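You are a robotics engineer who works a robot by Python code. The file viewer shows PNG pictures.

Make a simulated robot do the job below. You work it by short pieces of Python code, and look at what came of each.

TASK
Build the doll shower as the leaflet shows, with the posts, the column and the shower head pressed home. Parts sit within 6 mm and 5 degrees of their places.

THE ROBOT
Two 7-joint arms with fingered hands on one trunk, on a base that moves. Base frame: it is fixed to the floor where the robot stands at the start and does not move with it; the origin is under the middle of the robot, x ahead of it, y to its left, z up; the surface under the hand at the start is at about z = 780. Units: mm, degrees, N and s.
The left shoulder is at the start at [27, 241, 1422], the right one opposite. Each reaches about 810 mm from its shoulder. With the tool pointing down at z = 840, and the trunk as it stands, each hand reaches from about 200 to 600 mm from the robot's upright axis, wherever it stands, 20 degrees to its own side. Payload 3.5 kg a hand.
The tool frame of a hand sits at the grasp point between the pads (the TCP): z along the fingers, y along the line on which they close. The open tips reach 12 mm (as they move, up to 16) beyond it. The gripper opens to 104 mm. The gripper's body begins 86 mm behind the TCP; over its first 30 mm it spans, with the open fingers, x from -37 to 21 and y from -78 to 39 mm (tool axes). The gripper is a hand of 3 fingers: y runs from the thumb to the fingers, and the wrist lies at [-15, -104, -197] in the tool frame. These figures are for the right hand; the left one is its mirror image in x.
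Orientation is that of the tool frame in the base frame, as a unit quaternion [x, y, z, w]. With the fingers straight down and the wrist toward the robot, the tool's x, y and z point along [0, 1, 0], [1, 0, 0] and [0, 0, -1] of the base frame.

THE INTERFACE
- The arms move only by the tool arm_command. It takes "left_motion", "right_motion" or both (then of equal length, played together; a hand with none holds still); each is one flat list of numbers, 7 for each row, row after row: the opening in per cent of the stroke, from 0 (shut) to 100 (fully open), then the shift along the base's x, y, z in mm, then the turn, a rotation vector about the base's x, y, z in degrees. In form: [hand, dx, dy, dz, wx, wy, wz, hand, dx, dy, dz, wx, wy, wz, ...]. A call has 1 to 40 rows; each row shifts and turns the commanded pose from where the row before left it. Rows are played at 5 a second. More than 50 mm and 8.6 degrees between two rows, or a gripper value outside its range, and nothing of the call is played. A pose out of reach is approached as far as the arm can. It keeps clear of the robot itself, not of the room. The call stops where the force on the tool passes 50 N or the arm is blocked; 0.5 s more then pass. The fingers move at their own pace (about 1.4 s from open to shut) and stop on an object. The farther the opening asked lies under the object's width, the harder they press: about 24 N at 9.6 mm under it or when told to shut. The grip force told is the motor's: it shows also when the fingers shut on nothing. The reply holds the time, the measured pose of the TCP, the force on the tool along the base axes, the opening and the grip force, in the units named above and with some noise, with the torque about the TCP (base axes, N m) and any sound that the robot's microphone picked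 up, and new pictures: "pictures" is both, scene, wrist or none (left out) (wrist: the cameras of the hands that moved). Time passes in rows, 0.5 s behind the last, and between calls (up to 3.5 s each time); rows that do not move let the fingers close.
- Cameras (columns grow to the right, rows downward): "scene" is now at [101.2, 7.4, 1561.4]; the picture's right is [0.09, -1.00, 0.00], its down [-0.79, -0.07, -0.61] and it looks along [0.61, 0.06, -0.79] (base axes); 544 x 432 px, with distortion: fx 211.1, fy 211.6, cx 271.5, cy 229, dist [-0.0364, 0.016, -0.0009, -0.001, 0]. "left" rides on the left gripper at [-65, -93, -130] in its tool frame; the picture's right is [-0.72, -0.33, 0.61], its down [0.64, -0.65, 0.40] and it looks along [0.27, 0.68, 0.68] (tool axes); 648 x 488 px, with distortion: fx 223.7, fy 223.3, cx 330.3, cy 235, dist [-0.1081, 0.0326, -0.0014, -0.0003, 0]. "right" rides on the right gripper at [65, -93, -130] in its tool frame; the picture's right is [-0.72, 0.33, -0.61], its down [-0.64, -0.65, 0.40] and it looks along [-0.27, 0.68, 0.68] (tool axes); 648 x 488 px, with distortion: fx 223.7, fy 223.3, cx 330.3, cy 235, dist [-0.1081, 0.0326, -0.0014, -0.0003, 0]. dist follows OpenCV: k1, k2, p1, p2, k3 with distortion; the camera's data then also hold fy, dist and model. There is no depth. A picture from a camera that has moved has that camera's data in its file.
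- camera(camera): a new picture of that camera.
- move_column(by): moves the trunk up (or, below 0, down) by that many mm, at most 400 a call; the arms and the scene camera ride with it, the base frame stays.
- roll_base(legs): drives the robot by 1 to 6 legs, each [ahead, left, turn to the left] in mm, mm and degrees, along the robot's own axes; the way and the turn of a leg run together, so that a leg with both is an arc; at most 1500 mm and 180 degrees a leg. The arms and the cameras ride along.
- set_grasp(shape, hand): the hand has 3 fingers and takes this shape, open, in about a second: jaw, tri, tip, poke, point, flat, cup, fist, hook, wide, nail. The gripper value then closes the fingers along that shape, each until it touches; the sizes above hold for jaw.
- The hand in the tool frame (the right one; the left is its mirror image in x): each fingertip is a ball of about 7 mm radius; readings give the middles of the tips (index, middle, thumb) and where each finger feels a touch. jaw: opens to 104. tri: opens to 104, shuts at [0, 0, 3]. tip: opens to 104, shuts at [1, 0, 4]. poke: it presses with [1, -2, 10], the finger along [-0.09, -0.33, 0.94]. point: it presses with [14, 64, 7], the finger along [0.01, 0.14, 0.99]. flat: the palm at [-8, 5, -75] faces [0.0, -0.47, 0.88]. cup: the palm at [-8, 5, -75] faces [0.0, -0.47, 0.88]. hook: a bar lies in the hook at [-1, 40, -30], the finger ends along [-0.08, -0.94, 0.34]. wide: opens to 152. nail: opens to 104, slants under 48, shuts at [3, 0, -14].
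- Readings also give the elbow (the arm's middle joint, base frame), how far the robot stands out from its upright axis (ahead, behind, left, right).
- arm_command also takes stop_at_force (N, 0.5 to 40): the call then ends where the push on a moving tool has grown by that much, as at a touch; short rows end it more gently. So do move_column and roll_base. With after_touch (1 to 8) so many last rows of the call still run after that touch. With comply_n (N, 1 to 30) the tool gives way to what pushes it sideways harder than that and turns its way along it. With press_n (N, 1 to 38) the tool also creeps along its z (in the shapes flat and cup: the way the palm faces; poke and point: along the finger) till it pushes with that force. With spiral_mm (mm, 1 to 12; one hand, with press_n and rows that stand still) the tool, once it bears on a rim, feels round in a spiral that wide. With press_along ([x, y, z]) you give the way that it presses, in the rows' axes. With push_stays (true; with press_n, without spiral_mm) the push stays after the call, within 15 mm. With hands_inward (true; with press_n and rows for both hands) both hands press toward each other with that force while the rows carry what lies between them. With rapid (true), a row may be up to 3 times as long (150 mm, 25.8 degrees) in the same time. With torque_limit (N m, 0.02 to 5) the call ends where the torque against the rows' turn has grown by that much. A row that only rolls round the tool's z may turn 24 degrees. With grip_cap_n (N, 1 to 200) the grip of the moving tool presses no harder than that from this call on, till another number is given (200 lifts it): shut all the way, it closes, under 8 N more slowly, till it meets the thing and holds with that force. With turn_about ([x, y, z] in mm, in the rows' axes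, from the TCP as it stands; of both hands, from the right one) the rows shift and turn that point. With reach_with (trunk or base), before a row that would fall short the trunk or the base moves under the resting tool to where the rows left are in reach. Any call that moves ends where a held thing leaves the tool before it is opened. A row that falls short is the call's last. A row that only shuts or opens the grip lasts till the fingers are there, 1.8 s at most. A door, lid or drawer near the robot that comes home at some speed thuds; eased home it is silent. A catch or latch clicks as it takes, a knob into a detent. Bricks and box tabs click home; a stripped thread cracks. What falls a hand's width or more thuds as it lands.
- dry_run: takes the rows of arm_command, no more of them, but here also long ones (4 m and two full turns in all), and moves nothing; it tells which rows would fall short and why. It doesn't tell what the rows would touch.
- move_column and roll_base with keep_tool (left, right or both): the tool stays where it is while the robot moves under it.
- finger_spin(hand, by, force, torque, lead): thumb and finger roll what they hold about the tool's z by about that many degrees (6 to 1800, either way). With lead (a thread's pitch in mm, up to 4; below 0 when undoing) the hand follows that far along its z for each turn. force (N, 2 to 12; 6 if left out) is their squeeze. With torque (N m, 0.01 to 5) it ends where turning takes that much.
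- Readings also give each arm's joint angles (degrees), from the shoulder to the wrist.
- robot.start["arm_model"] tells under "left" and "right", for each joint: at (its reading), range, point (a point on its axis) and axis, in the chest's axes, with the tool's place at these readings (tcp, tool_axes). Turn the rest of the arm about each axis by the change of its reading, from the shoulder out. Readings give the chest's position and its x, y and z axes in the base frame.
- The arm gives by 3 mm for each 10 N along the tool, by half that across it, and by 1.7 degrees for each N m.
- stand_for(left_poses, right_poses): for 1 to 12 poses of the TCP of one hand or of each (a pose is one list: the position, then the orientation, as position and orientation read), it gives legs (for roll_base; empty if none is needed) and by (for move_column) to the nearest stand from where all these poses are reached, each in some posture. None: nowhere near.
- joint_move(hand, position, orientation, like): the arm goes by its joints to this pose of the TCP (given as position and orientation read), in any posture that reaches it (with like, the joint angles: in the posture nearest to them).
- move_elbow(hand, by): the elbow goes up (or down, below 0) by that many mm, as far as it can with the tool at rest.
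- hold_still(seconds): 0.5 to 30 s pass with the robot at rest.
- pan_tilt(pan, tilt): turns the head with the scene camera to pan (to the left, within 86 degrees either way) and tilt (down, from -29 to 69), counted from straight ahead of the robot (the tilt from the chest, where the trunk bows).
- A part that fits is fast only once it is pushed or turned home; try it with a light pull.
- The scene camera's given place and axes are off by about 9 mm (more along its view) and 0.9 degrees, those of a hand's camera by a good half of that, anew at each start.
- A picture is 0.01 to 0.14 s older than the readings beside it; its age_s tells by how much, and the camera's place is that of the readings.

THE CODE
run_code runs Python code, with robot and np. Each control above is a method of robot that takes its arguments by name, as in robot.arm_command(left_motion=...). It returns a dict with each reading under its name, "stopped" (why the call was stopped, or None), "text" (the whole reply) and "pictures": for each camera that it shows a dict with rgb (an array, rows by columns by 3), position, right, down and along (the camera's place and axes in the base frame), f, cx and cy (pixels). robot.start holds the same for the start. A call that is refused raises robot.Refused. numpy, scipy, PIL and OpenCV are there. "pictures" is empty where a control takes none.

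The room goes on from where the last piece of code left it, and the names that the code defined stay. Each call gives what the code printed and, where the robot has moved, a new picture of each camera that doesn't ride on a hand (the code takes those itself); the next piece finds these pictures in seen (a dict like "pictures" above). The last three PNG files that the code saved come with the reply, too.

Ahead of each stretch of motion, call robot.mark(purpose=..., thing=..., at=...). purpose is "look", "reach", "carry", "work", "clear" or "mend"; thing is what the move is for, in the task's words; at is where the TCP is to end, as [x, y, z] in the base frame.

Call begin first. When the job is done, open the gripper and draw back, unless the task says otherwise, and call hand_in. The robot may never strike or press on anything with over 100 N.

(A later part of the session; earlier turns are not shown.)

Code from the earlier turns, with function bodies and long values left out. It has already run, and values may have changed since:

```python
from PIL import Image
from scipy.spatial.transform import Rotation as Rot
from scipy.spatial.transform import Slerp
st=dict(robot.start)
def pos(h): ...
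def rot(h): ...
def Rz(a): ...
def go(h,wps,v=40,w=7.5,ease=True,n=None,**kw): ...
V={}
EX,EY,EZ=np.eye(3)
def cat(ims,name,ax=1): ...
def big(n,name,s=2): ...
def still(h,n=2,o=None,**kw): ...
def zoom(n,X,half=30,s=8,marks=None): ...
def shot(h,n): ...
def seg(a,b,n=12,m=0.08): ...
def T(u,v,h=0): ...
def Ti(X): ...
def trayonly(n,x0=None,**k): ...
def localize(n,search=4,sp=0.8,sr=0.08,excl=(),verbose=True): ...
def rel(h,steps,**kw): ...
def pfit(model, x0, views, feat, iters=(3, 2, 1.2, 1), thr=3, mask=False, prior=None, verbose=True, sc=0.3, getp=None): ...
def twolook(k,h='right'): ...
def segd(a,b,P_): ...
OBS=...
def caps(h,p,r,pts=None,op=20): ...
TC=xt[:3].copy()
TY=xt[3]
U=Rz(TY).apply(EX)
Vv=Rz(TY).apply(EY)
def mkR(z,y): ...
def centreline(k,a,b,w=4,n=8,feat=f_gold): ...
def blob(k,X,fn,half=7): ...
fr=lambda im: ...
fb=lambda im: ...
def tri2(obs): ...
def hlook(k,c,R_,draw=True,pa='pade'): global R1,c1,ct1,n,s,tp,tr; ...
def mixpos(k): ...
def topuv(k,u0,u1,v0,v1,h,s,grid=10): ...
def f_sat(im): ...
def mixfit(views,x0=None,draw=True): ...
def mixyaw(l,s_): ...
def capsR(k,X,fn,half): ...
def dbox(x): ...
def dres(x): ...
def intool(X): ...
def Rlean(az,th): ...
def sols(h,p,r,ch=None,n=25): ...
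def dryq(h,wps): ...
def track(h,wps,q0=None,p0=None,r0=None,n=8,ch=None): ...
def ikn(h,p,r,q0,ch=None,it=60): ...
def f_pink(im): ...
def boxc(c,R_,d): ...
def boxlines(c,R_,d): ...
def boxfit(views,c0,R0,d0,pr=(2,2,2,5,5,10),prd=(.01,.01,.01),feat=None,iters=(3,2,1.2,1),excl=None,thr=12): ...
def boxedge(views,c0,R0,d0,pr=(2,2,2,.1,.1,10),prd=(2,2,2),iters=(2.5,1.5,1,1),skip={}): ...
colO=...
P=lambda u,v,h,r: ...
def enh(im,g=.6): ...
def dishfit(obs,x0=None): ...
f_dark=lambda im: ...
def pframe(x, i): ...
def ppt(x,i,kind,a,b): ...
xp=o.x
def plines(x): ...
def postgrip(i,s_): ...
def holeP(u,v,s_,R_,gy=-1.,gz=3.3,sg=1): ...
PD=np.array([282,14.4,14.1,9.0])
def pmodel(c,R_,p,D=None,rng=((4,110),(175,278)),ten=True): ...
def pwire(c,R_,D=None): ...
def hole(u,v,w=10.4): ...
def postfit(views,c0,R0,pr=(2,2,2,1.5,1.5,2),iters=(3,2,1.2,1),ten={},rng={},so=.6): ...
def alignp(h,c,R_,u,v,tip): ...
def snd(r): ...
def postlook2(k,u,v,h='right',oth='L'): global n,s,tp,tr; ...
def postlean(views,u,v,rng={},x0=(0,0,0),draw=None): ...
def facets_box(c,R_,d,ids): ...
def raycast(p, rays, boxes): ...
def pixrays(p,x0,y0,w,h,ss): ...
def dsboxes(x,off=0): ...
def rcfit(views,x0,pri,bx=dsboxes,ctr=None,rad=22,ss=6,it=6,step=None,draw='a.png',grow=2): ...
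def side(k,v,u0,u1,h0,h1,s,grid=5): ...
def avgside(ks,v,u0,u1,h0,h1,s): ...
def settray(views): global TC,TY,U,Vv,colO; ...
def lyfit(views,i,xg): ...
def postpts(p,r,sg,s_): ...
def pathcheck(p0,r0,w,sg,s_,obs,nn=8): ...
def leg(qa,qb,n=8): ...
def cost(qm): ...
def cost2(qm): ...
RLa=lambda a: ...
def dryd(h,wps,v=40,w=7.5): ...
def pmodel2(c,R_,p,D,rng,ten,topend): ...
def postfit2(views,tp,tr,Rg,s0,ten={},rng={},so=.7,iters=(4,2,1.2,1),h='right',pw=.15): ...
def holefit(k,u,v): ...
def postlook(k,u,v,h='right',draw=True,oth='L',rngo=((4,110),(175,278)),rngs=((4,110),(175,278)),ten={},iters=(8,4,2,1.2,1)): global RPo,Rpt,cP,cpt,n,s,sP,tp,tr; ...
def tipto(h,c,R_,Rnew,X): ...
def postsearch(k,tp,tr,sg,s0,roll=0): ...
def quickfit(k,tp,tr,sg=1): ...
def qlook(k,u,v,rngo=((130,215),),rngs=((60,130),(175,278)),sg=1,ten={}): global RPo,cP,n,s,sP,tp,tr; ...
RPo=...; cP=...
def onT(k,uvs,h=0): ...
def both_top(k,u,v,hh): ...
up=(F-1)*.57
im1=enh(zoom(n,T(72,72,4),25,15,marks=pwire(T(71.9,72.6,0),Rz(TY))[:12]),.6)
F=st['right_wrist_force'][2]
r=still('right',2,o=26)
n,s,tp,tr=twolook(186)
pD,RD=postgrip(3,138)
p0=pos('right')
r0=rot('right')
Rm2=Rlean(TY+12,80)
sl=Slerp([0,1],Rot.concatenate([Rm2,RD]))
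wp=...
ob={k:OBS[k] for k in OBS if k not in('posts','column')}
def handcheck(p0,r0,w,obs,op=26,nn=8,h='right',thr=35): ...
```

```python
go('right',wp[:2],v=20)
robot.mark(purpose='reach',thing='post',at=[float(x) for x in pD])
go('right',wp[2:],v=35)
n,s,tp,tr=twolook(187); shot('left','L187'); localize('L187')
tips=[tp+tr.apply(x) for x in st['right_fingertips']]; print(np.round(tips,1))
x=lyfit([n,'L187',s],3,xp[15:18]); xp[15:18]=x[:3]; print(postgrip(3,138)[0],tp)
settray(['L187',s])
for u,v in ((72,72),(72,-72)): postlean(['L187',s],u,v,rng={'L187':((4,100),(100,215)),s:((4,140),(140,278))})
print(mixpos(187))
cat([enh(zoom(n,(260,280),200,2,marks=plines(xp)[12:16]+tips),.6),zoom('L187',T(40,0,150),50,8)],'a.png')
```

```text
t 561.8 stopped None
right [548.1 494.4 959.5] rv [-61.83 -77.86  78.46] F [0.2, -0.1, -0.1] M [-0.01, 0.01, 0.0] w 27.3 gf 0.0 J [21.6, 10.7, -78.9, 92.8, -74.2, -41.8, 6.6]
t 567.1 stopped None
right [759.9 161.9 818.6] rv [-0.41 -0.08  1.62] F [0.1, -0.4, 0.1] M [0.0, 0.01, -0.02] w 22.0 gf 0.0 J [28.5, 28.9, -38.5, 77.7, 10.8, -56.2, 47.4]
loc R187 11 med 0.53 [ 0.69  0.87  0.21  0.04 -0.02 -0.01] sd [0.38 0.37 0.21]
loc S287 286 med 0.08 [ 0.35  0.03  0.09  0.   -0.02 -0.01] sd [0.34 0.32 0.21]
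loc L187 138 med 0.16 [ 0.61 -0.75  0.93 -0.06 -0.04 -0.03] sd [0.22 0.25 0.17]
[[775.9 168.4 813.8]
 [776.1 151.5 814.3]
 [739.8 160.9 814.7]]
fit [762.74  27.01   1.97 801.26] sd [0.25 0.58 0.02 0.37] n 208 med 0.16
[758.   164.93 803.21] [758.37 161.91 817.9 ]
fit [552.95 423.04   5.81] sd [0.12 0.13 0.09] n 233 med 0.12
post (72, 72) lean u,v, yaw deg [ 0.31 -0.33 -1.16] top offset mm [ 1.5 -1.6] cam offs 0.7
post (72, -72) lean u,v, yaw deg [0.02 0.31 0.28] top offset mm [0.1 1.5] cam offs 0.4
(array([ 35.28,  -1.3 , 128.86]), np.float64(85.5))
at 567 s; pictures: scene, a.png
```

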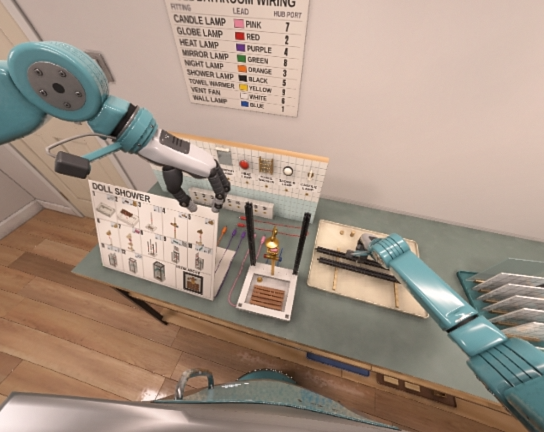

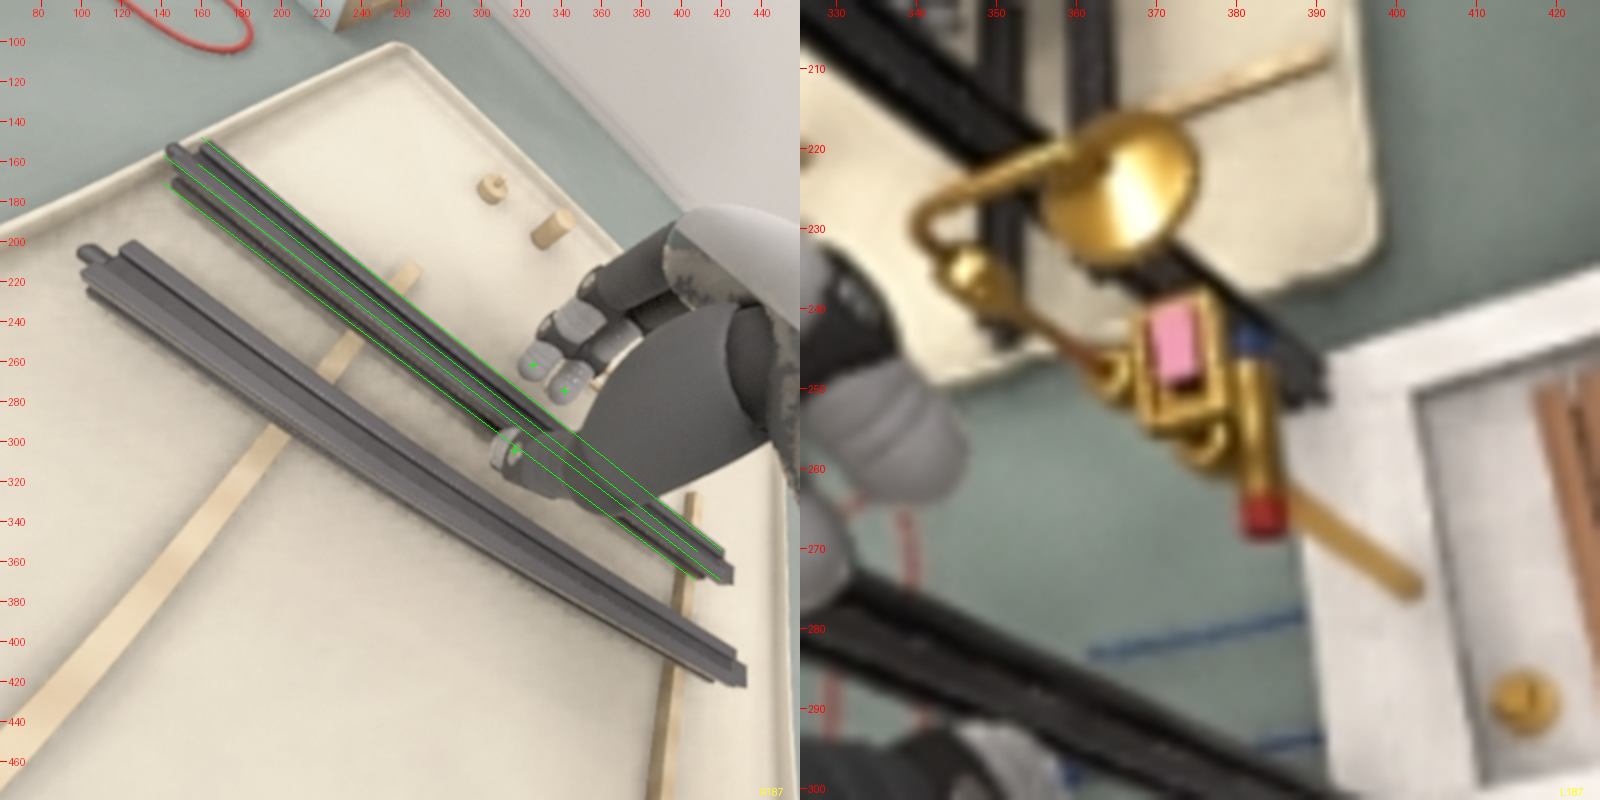

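```python
pD=np.array([758.3+.5,162,804.0])
r=go('right',[(pD,RD,20)],v=6,stop_at_force=3.5)
r=still('right',3,o=0,grip_cap_n=12)
n,s,tp,tr=twolook(188); print(st['right_fingertips'])
sP=(np.array(tp)-pframe(xp,3)[0])@pframe(xp,3)[1]; print(sP)
RP=mkR(Vv,U); pFL=holeP(-72,72,sP,RP)
def trypath(w,sg=1):
    pathcheck(pos('right'),rot('right'),w,sg,sP,ob); q=track('right',w); print(dryd('right',w,35,7))
r0=rot('right'); sl2=Slerp([0,1],Rot.concatenate([r0,RP]))
w2=[(pos('right')+[0,0,30],r0,0,12),(np.array([690,180,915.]),sl2(.3),0),(np.array([540,260,975.]),sl2(.75),0),(T(-78,-40,sP+32),RP,0),(pFL+[0,0,22],RP,0,20)]
trypath(w2)
```

```text
t 568.3 stopped None
right [760.4 162.1 805. ] rv [0.   0.16 1.78] F [-0.5, 0.7, -0.9] M [0.04, 0.02, -0.04] w 21.8 gf 0.1 J [28.4, 27.9, -38.5, 74.5, 10.7, -53.2, 47.1]
t 569.7 stopped None
right [760.5 161.7 804.9] rv [0.   0.16 1.78] F [-0.2, 0.0, 0.7] M [0.03, 0.0, -0.02] w 11.5 gf 11.3 J [28.4, 27.9, -38.5, 74.5, 10.7, -53.2, 47.1]
  touch right [[6.0, 9.3, 2.5], [-10.7, 8.5, 3.2], [-0.6, -7.5, 1.5]] tips [[6.3, 12.9, 3.5], [-11.5, 13.3, 4.0], [0.0, -12.4, 3.5]]
loc R188 10 med 0.42 [ 0.04  1.19 -0.53 -0.04 -0.01 -0.01] sd [0.38 0.45 0.16]
loc S288 284 med 0.08 [ 0.39  0.01  0.22  0.01 -0.03 -0.01] sd [0.34 0.32 0.21]
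[[6.3, 12.9, 3.5], [-11.5, 13.3, 4.0], [0.0, -12.4, 3.5]]
135.2343383485983
   [759. 162. 834.] post low 804 []
   [690. 180. 915.] post low 832 []
   [540. 260. 975.] post low 832 ['postBR-POST 15']
   [479. 375. 970.] post low 821 []
   [475. 484. 960.] post low 811 []
    [759. 162. 834.] [ 29.  31. -39.  81.  13. -58.  48.] e 0 elb [ 436.  -24. 1076.]
    [690. 180. 915.] [ 14.  47. -28. 107.  36. -48.  56.] e 0 elb [ 383. -112. 1100.]
    [540. 260. 975.] [-16.  49. -23. 123.  45. -10.  63.] e 0 elb [ 279. -146. 1103.]
    [479. 375. 970.] [ -6.  33. -49. 109.  44.  15.  61.] e 0 elb [ 282.  -71. 1044.]
    [475. 484. 960.] [ -2.  13. -50.  96.  44.   9.  51.] e 0 elb [ 273.   32. 1008.]
rows 23
every row is in reach
at 570 s; pictures: scene
```

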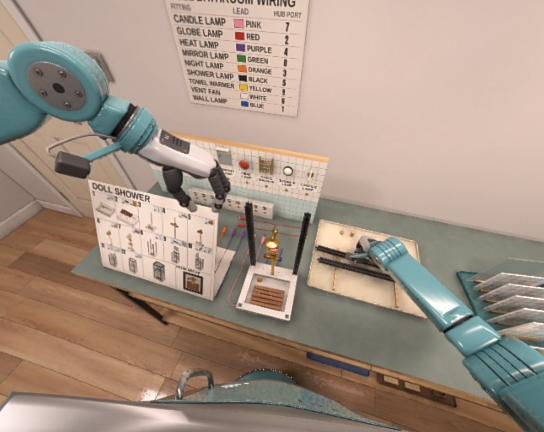

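```python
w2=[(pos('right')+[0,0,30],r0,0,12),(np.array([680,150,910.]),sl2(.28),0),(np.array([545,215,970.]),sl2(.72),0),(T(-78,-60,sP+32),RP,0),(pFL+[0,0,22],RP,0,20)]
trypath(w2)
pC,RC=postgrip(2,138); sl3=Slerp([0,1],Rot.concatenate([RP,RC]))
w3=[(pFL+[0,0,-10],RP,0,50),(pFL-45*Vv,RP,0,50),(np.array([540,260,940.]),sl3(.3),0,50),(np.array([660,170,890.]),sl3(.75),0,50),(pC+[0,0,30],RC,0,50)]
print(dryd('right',[(a,b,0) for a,b,*_ in w2+w3],50,8.5))
```

```text
[759. 162. 834.] post low 804 []
   [680. 150. 910.] post low 832 []
   [545. 215. 970.] post low 831 []
   [481. 355. 970.] post low 821 []
   [475. 484. 960.] post low 811 []
    [759. 162. 834.] [ 29.  31. -39.  81.  13. -58.  48.] e 0 elb [ 436.  -24. 1076.]
    [680. 150. 910.] [ 10.  52. -27. 108.  37. -45.  56.] e 0 elb [ 371. -133. 1115.]
    [545. 215. 970.] [-20.  60. -22. 122.  50.  -3.  63.] e 0 elb [ 293. -178. 1147.]
    [481. 355. 970.] [ -5.  38. -50. 110.  46.  18.  61.] e 0 elb [ 290.  -89. 1055.]
    [475. 484. 960.] [ -1.  13. -51.  96.  46.  10.  49.] e 0 elb [ 275.   31. 1008.]
rows 24
every row is in reach
rows 28
every row is in reach
at 570 s; pictures: scene
```

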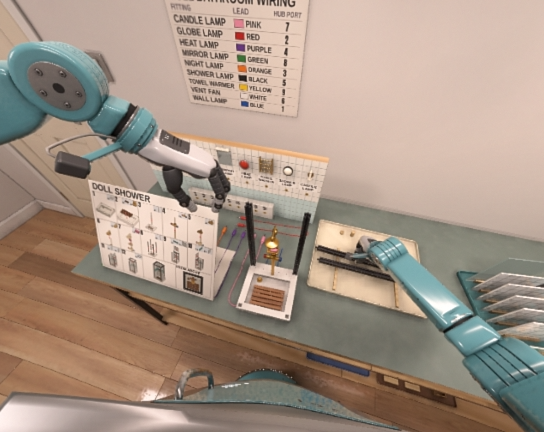

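```python
robot.mark(purpose='carry',thing='post',at=[float(x) for x in pFL])
r=go('right',w2,v=35,w=7); still('right',1)
Rnom=RP.inv()*Rz(TY)
def qlook(k,u,v,rngo=((4,110),(175,278)),rngs=((4,110),(175,278)),sg=-1,ten={}):
    global n,s,tp,tr,cP,RPo,sP
    n,s,tp,tr=twolook(k); o_='L%d'%k; shot('left',o_); localize(o_)
    a=postsearch(n,tp,tr,sg,sP); print('angle',a)
    cP,RPo,sP=postfit2([n,o_,s],tp,tr,tr*Rz(a)*Rnom,sP,rng={o_:rngo,s:rngs},iters=(4,2.5,1.5,1),pw=.05,ten=ten)
    x=trayonly([n]); hx=Ti(np.r_[x[:2],TC[2]]+Rz(x[2]).apply([u,v,0])); print('hole in this view',hx.round(2))
    mk=pwire(cP,RPo)+hole(hx[0],hx[1],10.4)
    cat([enh(zoom(n,T(u,v,6),22,14),.6),enh(zoom(n,T(u,v,6),22,14,marks=mk),.6),enh(zoom(o_,T(u,v,6),12,26,marks=mk),.6)],'a.png'); return hx
hx=qlook(189,-72,72,ten={'L189':True})
Image.fromarray(enh(np.array(Image.fromarray(V[n]['rgb']).resize((1296,976),Image.BICUBIC)),.7)).save('b.png')
big('L189','c.png',2)
```

```text
t 574.9 stopped None
right [477.7 485.5 960.4] rv [89.85  4.5   4.95] F [-0.4, -0.4, -0.3] M [0.01, -0.03, -0.03] w 12.7 gf 12.3 J [-0.3, 13.6, -51.7, 95.9, 50.1, 10.2, 45.6]
  touch right [[5.8, 7.6, 1.6], [-10.7, 7.3, 3.9], [-1.6, -8.3, 2.3]] tips [[5.4, 11.6, 2.9], [-11.1, 12.5, 2.8], [-1.0, -13.3, 3.4]]
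t 575.1 stopped None
right [477.6 485.2 960.2] rv [89.86  4.5   4.77] F [0.2, 0.0, -0.8] M [0.02, 0.0, 0.03] w 12.7 gf 12.0 J [-0.4, 13.6, -51.6, 95.9, 50.1, 10.1, 45.5]
  touch right [[5.9, 7.9, 2.1], [-11.0, 8.2, 2.9], [-1.2, -8.1, 2.5]] tips [[5.4, 11.6, 2.9], [-11.1, 12.5, 2.8], [-1.0, -13.3, 3.4]]
loc R189 162 med 0.09 [ 0.27  0.69  0.33 -0.11  0.08 -0.03] sd [0.22 0.19 0.13]
loc S289 265 med 0.08 [-0.07  0.01 -0.14 -0.01  0.01  0.01] sd [0.34 0.32 0.19]
loc L189 117 med 0.14 [ 0.67 -0.73  0.88 -0.05 -0.04 -0.02] sd [0.24 0.25 0.19]
angle 2.0
fit [ 0.16 -0.19  4.18  1.58 -2.11  3.07  0.02  0.01  0.79  0.22  0.14  0.14  0.33  0.01] sd [0.17 0.25 0.5  0.04 0.02 0.73 0.04 0.05 0.22 0.41 0.69 0.54 0.45 0.7 ] n 177 med 0.12
shoulder [-70.42  75.41  17.64] tenon tip [-70.34  75.72   3.54] lean u,v deg [-0.34 -1.25] yaw 3.21 s 139.4
fit [552.38 422.72   5.33] sd [0.15 0.16 0.11] n 31 med 0.16
hole in this view [-71.99  72.33   0.  ]
at 575 s; pictures: scene, a.png, b.png, c.png
```

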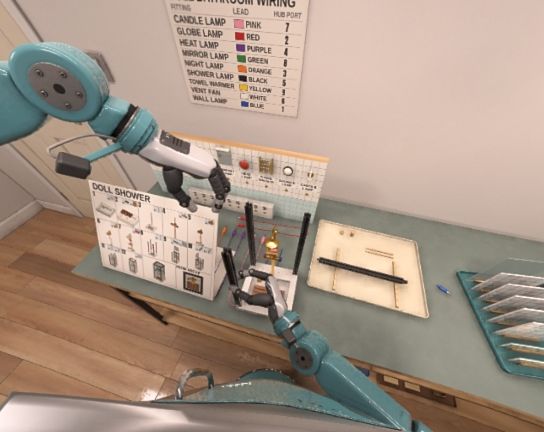

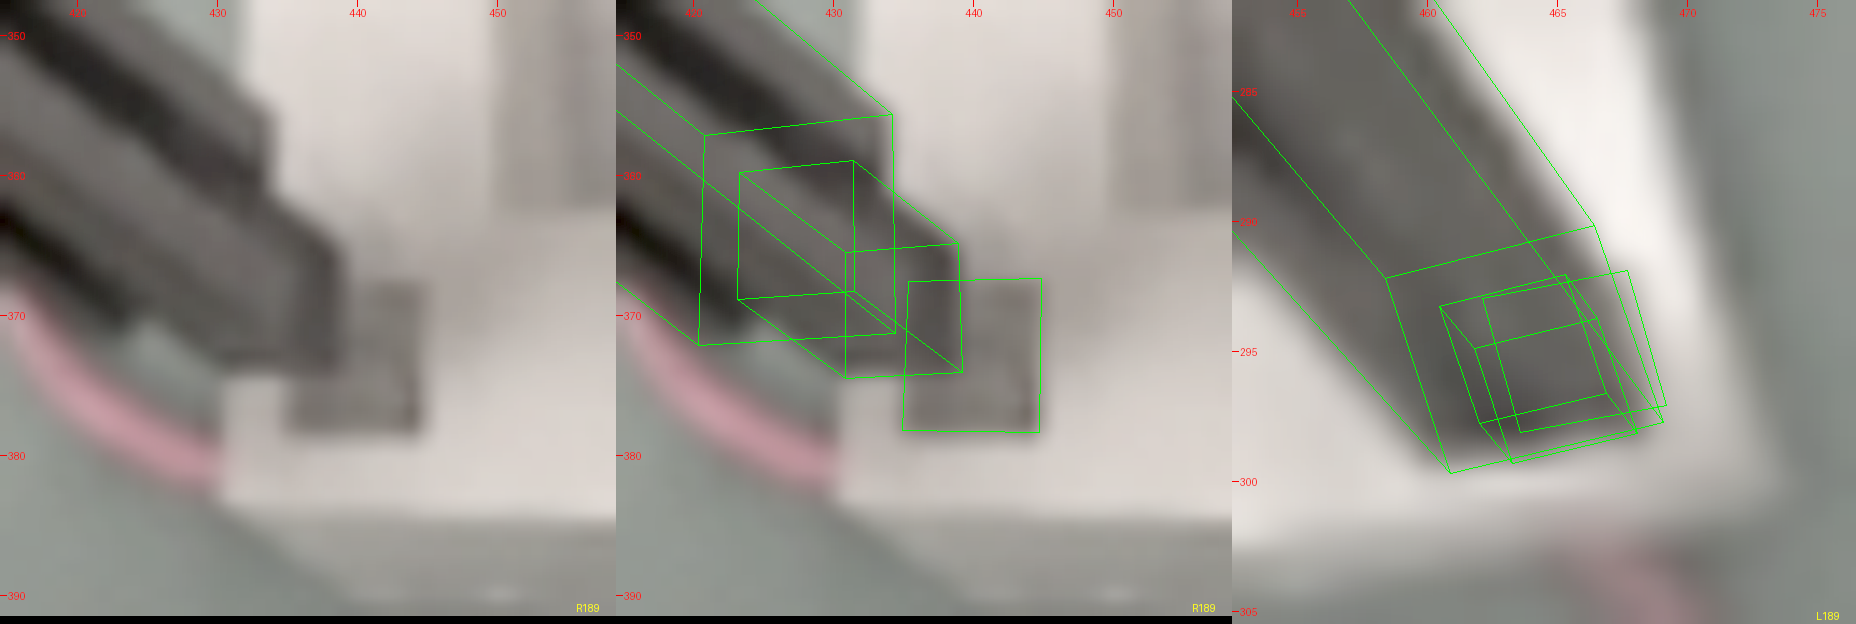

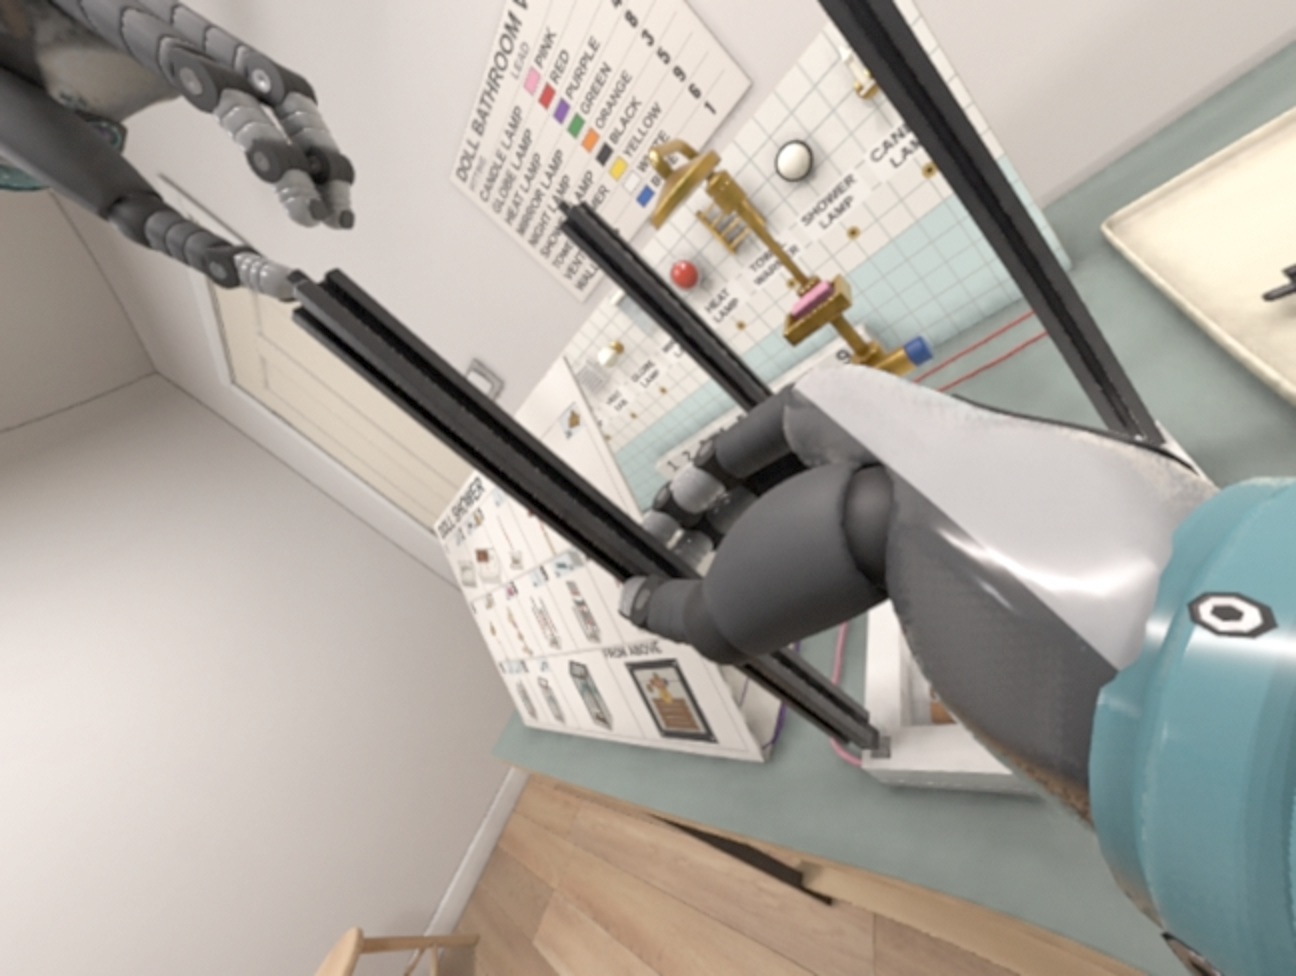

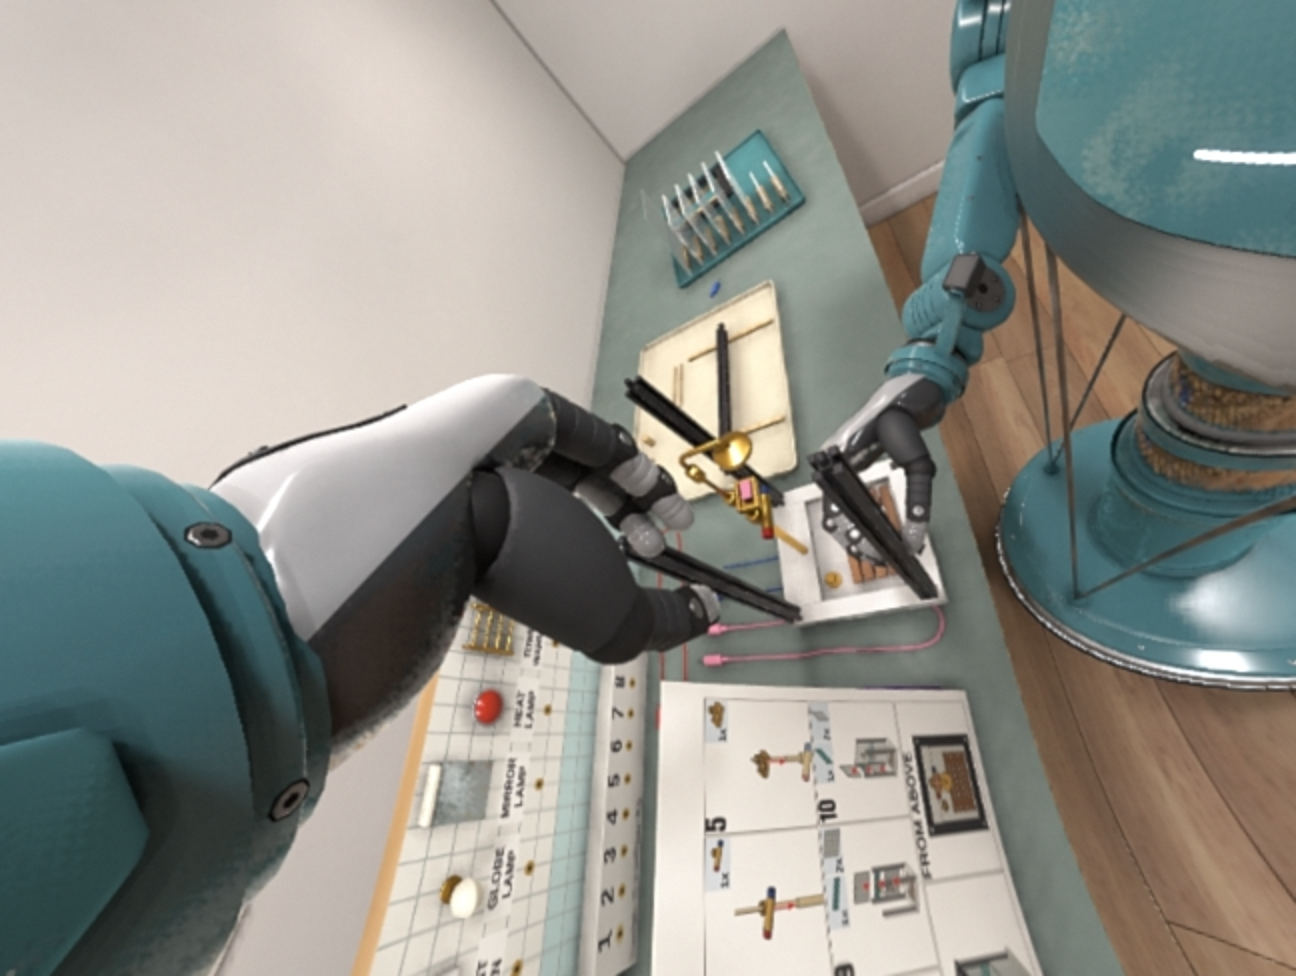

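```python
def pends(c,R_,p,D,top=True,sh=True):
    L_,W,TL,TW=D; dl=R_.inv().apply(p['position']-c); sx,sy=np.sign(dl[0]),np.sign(dl[1]); f=lambda a,b,z:c+R_.apply([a,b,z]); w=W/2; out=[]
    for z,dz,on in((L_,-4,top),(0,4,sh)):
        if not on: continue
        out.append((seg(f(sx*w,-sy*(w-1),z),f(sx*w,-sy*(w-3.3),z),4),seg(f(sx*w,-sy*(w-2),z+dz),f(sx*w,-sy*(w-2),z+dz),4)))
        out.append((seg(f(-sx*(w-1),sy*w,z),f(-sx*(w-3.3),sy*w,z),4),seg(f(-sx*(w-2),sy*w,z+dz),f(-sx*(w-2),sy*w,z+dz),4)))
    return out
def postfit3(k,c0,R0,pr,Lp=.05,tlp=.05,wp_=.3,iters=(2.5,1.5,1,1),ten=True):
    def md(x,p):
        c=c0+x[:3]; R_=Rot.from_rotvec(np.radians(x[3:6]))*R0; D=PD+[x[6],x[7],x[8],0]
        return pmodel(c,R_,p,D=D,ten=ten)+pends(c,R_,p,D)
    x=pfit(md,np.zeros(9),[k],f_dark,iters=iters,thr=8,prior=list(pr)+[Lp,wp_,tlp])
    c=c0+x[:3]; R_=Rot.from_rotvec(np.radians(x[3:6]))*R0; e=(Rz(-TY)*R_); ax=e.apply(EZ); yw=(np.degrees(np.arctan2(*e.apply(EX)[1::-1]))+45)%90-45
    print(k,'shoulder',Ti(c).round(2),'tenon tip',Ti(c+R_.apply([0,0,-PD[2]-x[8]])).round(2),'lean',np.degrees(ax[:2]).round(2),'yaw',round(yw,2),'L,W,TL',(PD[:3]+x[6:]).round(2)); return c,R_
for k,(u,v),l in(('R166',(72,-72),(.25,.35)),('R186',(72,72),(0,-.35))):
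    x=trayonly([k]); c0=np.r_[x[:2],TC[2]]+Rz(x[2]).apply([u,v,0]); R0=Rz(TY)*Rot.from_rotvec(np.radians([-l[1],l[0],0]))
    postfit3(k,c0,R0,(.15,.15,.05,.1,.1,1),Lp=4,ten=False,iters=(5,3,1.5,1))
R0=Rz(TY)*Rot.from_rotvec(np.radians([1.9,-1.1,0])); c0=Rz(-5.81+5.717).apply(T(72.3,77.3,0)-TC)+TC+R0.apply([0,0,14.1])
postfit3('R178',c0,R0,(.3,.3,.05,.15,.15,2),Lp=4,tlp=1,iters=(5,3,1.5,1))
```

```text
fit [552.81 423.57   5.48] sd [0.13 0.14 0.12] n 54 med 0.16
fit [ 0.34 -0.06  0.01  0.02  0.02 -0.94  1.42  0.01  0.  ] sd [0.11 0.12 0.05 0.08 0.06 0.74 0.29 0.07 0.05] n 57 med 0.16
R166 shoulder [ 71.83 -71.97   0.01] tenon tip [ 71.76 -72.05 -14.09] lean [0.27 0.32] yaw -0.94 L,W,TL [283.42  14.91  14.1 ]
fit [552.46 423.64   5.53] sd [0.21 0.12 0.18] n 20 med 0.08
fit [-0.06  0.1   0.01 -0.07 -0.07  0.41  2.2   0.13  0.  ] sd [0.11 0.11 0.05 0.07 0.07 0.84 0.67 0.06 0.05] n 52 med 0.11
R186 shoulder [71.88 72.4   0.01] tenon tip [ 71.9   72.46 -14.09] lean [-0.07 -0.27] yaw 0.41 L,W,TL [284.2   15.03  14.1 ]
fit [ 0.33  0.25  0.03  0.02  0.13  1.72  1.47  0.19 -0.07] sd [0.13 0.14 0.05 0.1  0.1  0.89 0.89 0.07 0.14] n 79 med 0.13
R178 shoulder [72.51 76.93 14.12] tenon tip [72.73 77.41  0.09] lean [-0.91 -1.96] yaw 1.7 L,W,TL [283.47  15.09  14.03]
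at 575 s; pictures: none, as the robot has not moved
```

```python
PD=np.array([283.5,15.0,14.05,9.0])
cP,RPo=postfit3('R189',cP,RPo,(3,3,3,1,1,3),Lp=.3,wp_=.05)
x=trayonly(['R189']); hx=Ti(np.r_[x[:2],TC[2]]+Rz(x[2]).apply([-72,72,0])); print(hx)
Rpt=tr.inv()*RPo; cpt=tr.inv().apply(cP-tp); print(cpt)
p1,r1=alignp('right',cP,RPo,hx[0],hx[1],1.8); print(p1-pos('right'),np.degrees((r1*rot('right').inv()).as_rotvec()))
go('right',[(p1,r1,0)],v=2,w=1.2); still('right',1)
def qlook3(k,u,v,sg=-1):
    global n,s,tp,tr,cP,RPo,cpt,Rpt
    n,s,tp,tr=twolook(k); o_='L%d'%k; shot('left',o_); localize(o_)
    cP,RPo=postfit3(n,tp+tr.apply(cpt),tr*Rpt,(1.5,1.5,.4,1,1,2),Lp=.3,wp_=.05,iters=(1.5,1,1),ten=False); Rpt=tr.inv()*RPo; cpt=tr.inv().apply(cP-tp); print('in tool',cpt)
    x=trayonly([n]); hx=Ti(np.r_[x[:2],TC[2]]+Rz(x[2]).apply([u,v,0])); print('hole in this view',hx.round(2))
    mk=pwire(cP,RPo)[12:]+hole(hx[0],hx[1],10.4)
    cat([enh(zoom(n,T(u,v,4),18,17),.6),enh(zoom(n,T(u,v,4),18,17,marks=mk),.6),enh(zoom(o_,T(u,v,4),12,26,marks=mk),.6)],'a.png'); return hx
hx=qlook3(190,-72,72)
```

```text
fit [ 0.34  0.7  -0.94  0.11 -0.01 -1.84 -0.1   0.02  0.01] sd [0.17 0.33 0.53 0.23 0.11 0.83 0.29 0.04 0.05] n 81 med 0.09
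R189 shoulder [-70.01  76.07  16.7 ] tenon tip [-69.91  76.4    2.64] lean [-0.39 -1.34] yaw 1.37 L,W,TL [283.4   15.02  14.06]
fit [552.38 422.72   5.33] sd [0.15 0.16 0.11] n 31 med 0.16
[-71.99  72.33   0.  ]
[-140.32    0.11    6.79]
[-1.05 -0.56 -0.73] [-1.37  0.27 -1.38]
t 576.0 stopped None
right [474.6 484.7 959.2] rv [88.46  3.77  3.41] F [-0.4, 0.5, -0.8] M [-0.05, 0.02, 0.02] w 12.7 gf 11.6 J [-4.1, 11.2, -47.8, 97.4, 49.4, 6.9, 42.1]
  touch right [[6.7, 6.9, 1.8], [-11.0, 7.8, 3.1], [-1.3, -8.1, 1.8]] tips [[5.4, 11.6, 2.9], [-11.1, 12.5, 2.8], [-1.0, -13.3, 3.4]]
t 576.3 stopped None
right [474.7 484.6 959.4] rv [88.52  3.68  3.41] F [0.5, -0.3, -0.6] M [0.02, 0.0, -0.03] w 12.7 gf 11.6 J [-4.1, 11.2, -47.8, 97.4, 49.4, 6.9, 42.1]
  touch right [[6.5, 7.9, 2.2], [-10.8, 8.7, 2.9], [-1.0, -8.3, 2.1]] tips [[5.4, 11.6, 2.9], [-11.1, 12.5, 2.8], [-1.0, -13.3, 3.4]]
loc R190 151 med 0.08 [0.91 0.41 0.6  0.01 0.12 0.1 ] sd [0.23 0.2  0.14]
loc S290 266 med 0.08 [-0.12  0.03 -0.2  -0.01  0.01  0.01] sd [0.34 0.32 0.19]
loc L190 116 med 0.14 [ 0.67 -0.67  0.91 -0.05 -0.04 -0.02] sd [0.24 0.25 0.19]
fit [ 0.18  0.25 -0.09  0.07 -0.06 -0.51 -0.12  0.04  0.  ] sd [0.15 0.25 0.32 0.16 0.09 0.78 0.27 0.04 0.05] n 63 med 0.1
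R190 shoulder [-72.29  72.24  15.33] tenon tip [-72.28  72.25   1.28] lean [-0.04 -0.02] yaw -0.58 L,W,TL [283.38  15.04  14.05]
in tool [-140.4     0.3     7.02]
fit [552.66 423.36   5.64] sd [0.18 0.31 0.16] n 25 med 0.21
hole in this view [-72.03  72.56   0.  ]
at 576 s; pictures: scene, a.png
```

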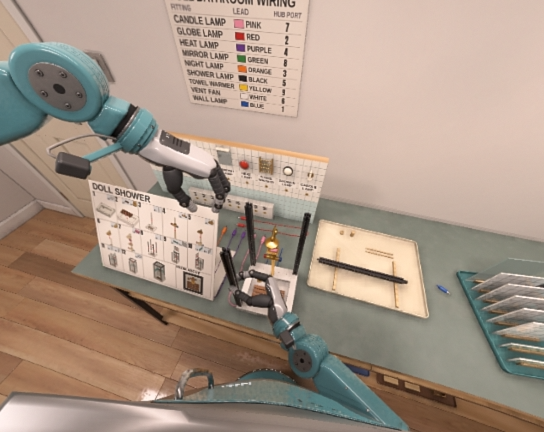

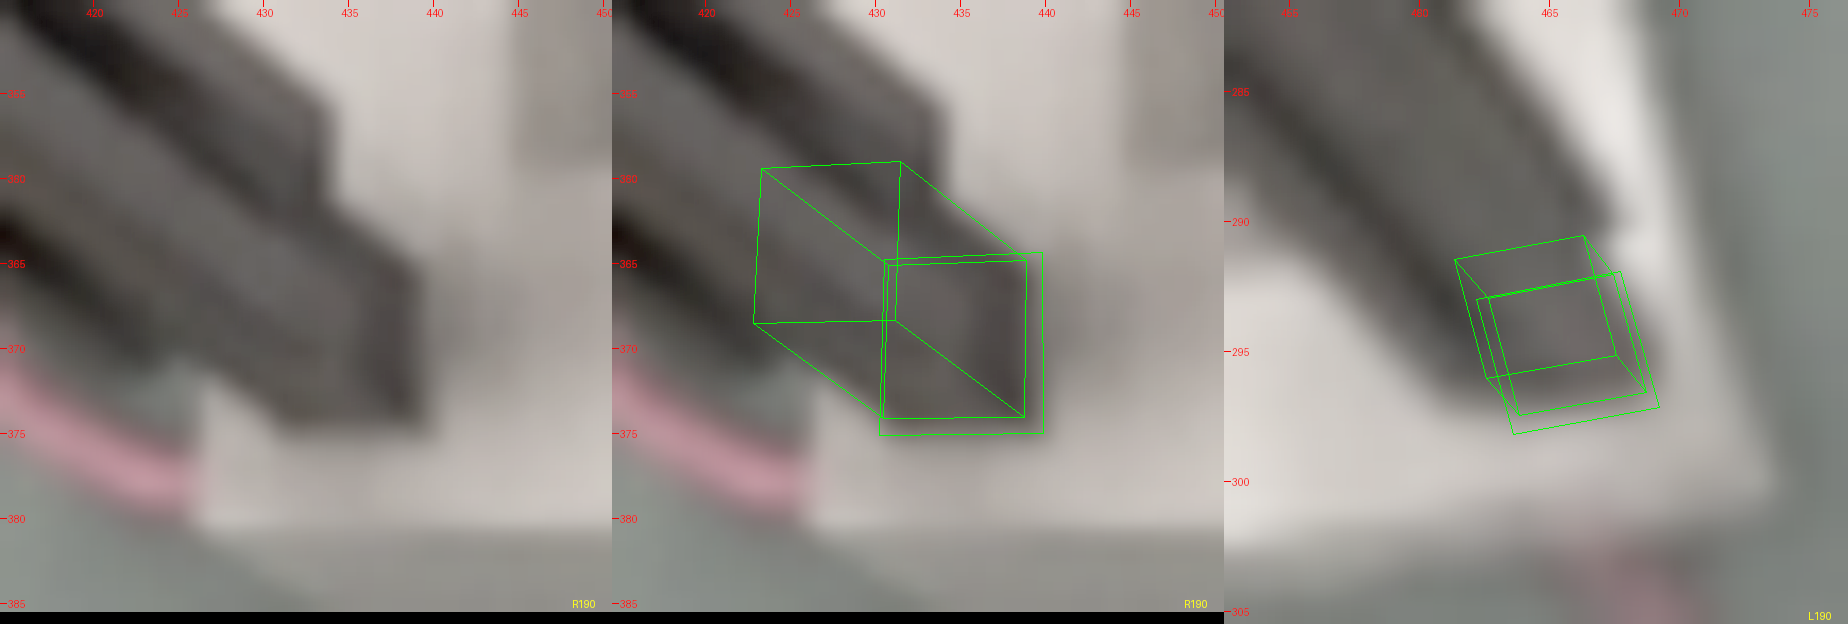

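```python
robot.mark(purpose='work',thing='post',at=[float(x) for x in pos('right')-[0,0,15]])
d=.2*U+.2*Vv
r=rel('right',[(d[0],d[1],-1),(0,0,-1.5),(0,0,-1.5),(0,0,-1.5),(0,0,-1.5)],stop_at_force=5)
h0=Ti(tp)[2]
n,s,tp,tr=twolook(191); print(Ti(tp),Ti(tp)[2]-h0)
cat([enh(zoom(n,T(-72,72,4),18,17),.6)],'a.png')
```

```text
t 577.8 stopped None
right [475.  484.  953.6] rv [88.57  3.68  3.5 ] F [0.0, 0.4, 1.8] M [0.02, -0.01, 0.02] w 12.8 gf 11.8 J [-2.8, 11.7, -49.3, 95.7, 49.5, 8.9, 43.2]
  touch right [[6.0, 8.0, 2.8], [-10.2, 7.9, 2.7], [-0.4, -8.2, 2.6]] tips [[5.4, 11.6, 2.9], [-11.1, 12.5, 2.8], [-0.2, -12.6, 2.4]]
loc R191 155 med 0.08 [ 1.44  0.61 -0.22 -0.02  0.13  0.06] sd [0.22 0.19 0.13]
loc S291 265 med 0.07 [-0.05  0.01 -0.12 -0.01  0.01  0.01] sd [0.34 0.32 0.19]
[-70.76  69.52 150.11] -5.754372499079295
at 578 s; pictures: scene, a.png
```

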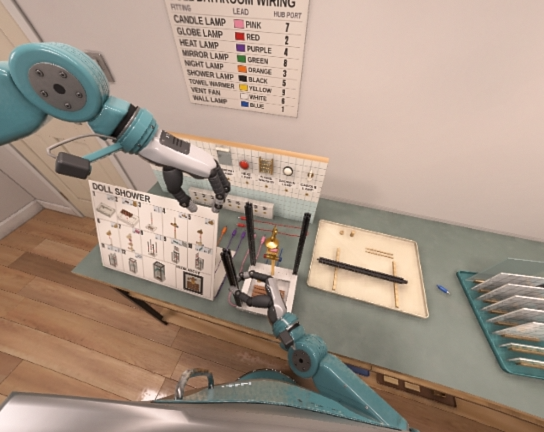

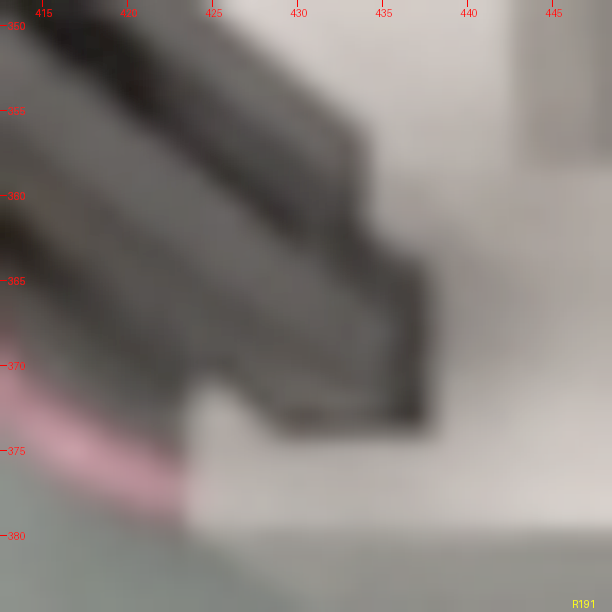

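```python
r=rel('right',[(0,0,0)]+[(0,0,-2.1)]*11,stop_at_force=23,grip_cap_n=200); print(snd(r))
F=st['right_wrist_force'][2]
def seatlook(k,u,v,rng={}):
    global n,s,tp,tr
    n,s,tp,tr=twolook(k); o_='L%d'%k; shot('left',o_); localize(o_); print(Ti(tp))
    x=trayonly([n]); c=np.r_[x[:2],TC[2]]+Rz(x[2]).apply([u,v,0])
    ln=postlean([n,o_,s],u,v,rng={o_:rng.get('L',((4,110),(175,278))),s:rng.get('S',((4,110),(175,278)))})
    mk=pwire(c,Rz(TY)*Rot.from_rotvec(np.radians([-ln[1],ln[0],0])))[:12]
    cat([enh(zoom(n,T(u,v,4),18,16),.6),enh(zoom(n,T(u,v,4),18,16,marks=mk),.6),enh(zoom(n,T(u,v,283),24,12,marks=mk),.6)],'a.png'); return ln
ln=seatlook(192,-72,72)
```

```text
t 580.6 stopped None
right [478.1 484.3 938.3] rv [89.61  2.88  3.6 ] F [0.3, -1.4, 18.6] M [0.03, -0.11, -0.05] w 10.1 gf 24.4 J [0.9, 13.0, -54.0, 90.4, 49.0, 15.6, 47.1]
  !! heard: snap
  touch right [[8.7, 9.2, 2.5], [-10.1, 8.0, 4.2], [4.0, -7.4, 1.5]] tips [[9.6, 12.0, 4.7], [-9.3, 12.0, 4.4], [3.9, -10.9, 1.9]]
['heard: snap']
loc R192 174 med 0.11 [ 0.43 -0.44  1.29 -0.01  0.03  0.11] sd [0.2  0.18 0.12]
loc S292 266 med 0.07 [-0.    0.01 -0.1  -0.01  0.01  0.01] sd [0.34 0.32 0.2 ]
loc L192 115 med 0.16 [ 0.65 -0.04  0.29 -0.02 -0.04 -0.02] sd [0.24 0.25 0.2 ]
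[-69.93  69.45 135.17]
fit [552.58 422.94   5.72] sd [0.18 0.15 0.12] n 22 med 0.19
post (-72, 72) lean u,v, yaw deg [1.13 0.26 2.36] top offset mm [5.6 1.3] cam offs 0.3
at 581 s; pictures: scene, a.png
```

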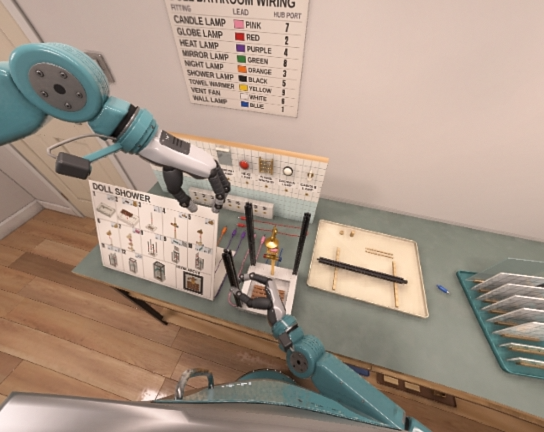

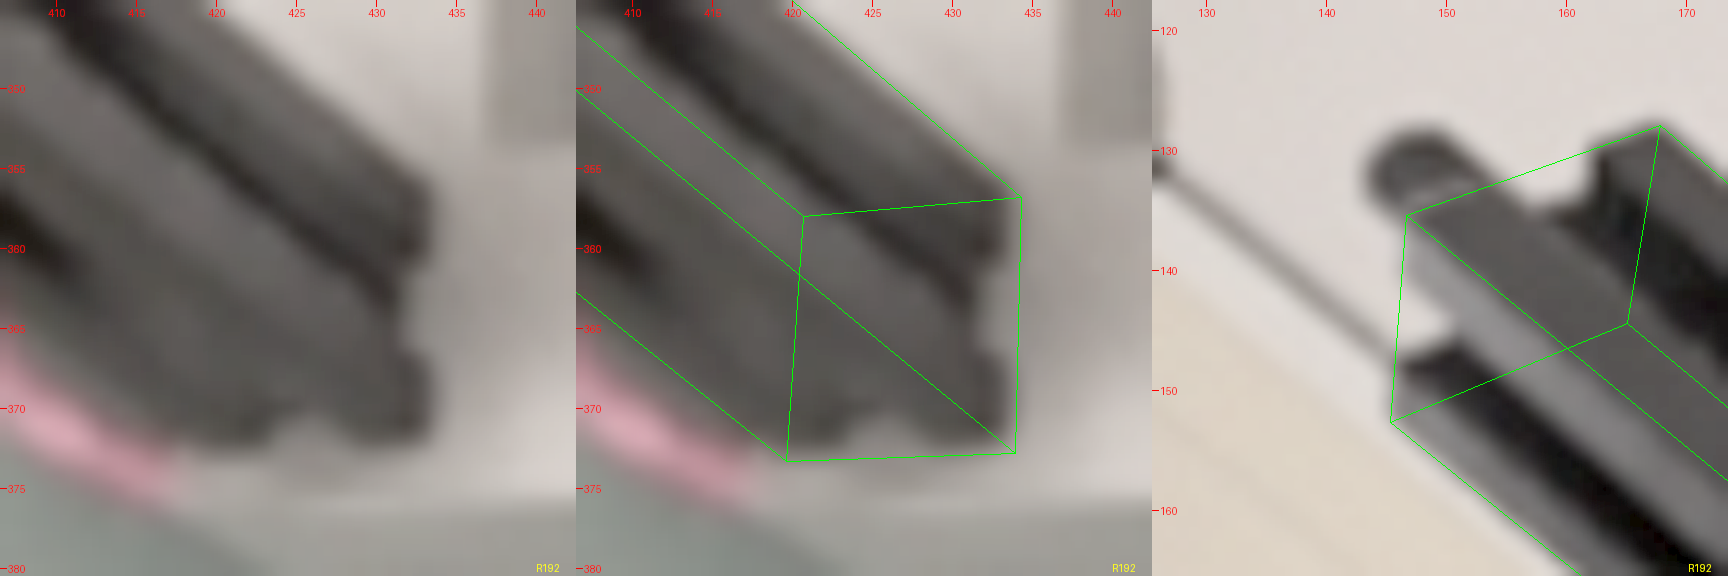

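```python
up=(F+2.8)*.65; d=-1.5*U-.2*Vv
r=rel('right',[(d[0]/4,d[1]/4,up/4)]*4+[(0,0,0)]*3); print(snd(r),[l for l in r['text'].split('\n') if 'mean' in l])
ln=seatlook(193,-72,72)
```

```text
t 582.3 stopped None
right [474.  484.7 943. ] rv [88.4   3.59  3.5 ] F [0.5, -0.7, -1.5] M [-0.02, -0.03, -0.02] w 10.7 gf 23.9 J [-1.5, 12.6, -51.4, 93.4, 49.3, 11.7, 44.6]
  touch right [[5.5, 8.7, 1.5], [-11.4, 8.5, 4.2], [0.9, -7.1, 2.9]] tips [[4.7, 11.9, 3.0], [-10.4, 12.5, 4.1], [0.6, -11.7, 1.7]]
[] ['left_mean force: [0.03, -0.08, -0.16]', 'right_mean force: [-0.07, 0.03, -1.66]']
loc R193 174 med 0.1 [-0.5  -0.3  -0.36  0.04  0.1  -0.04] sd [0.21 0.19 0.12]
loc S293 266 med 0.08 [-0.14  0.07 -0.14 -0.01  0.01  0.01] sd [0.34 0.32 0.19]
loc L193 115 med 0.13 [ 0.01  0.26  0.76 -0.05  0.06  0.03] sd [0.24 0.25 0.2 ]
[-73.01  68.51 139.06]
fit [552.99 422.74   6.06] sd [0.21 0.15 0.13] n 23 med 0.16
post (-72, 72) lean u,v, yaw deg [ 0.03 -0.23  3.46] top offset mm [ 0.2 -1.1] cam offs 0.4
at 582 s; pictures: scene, a.png
```

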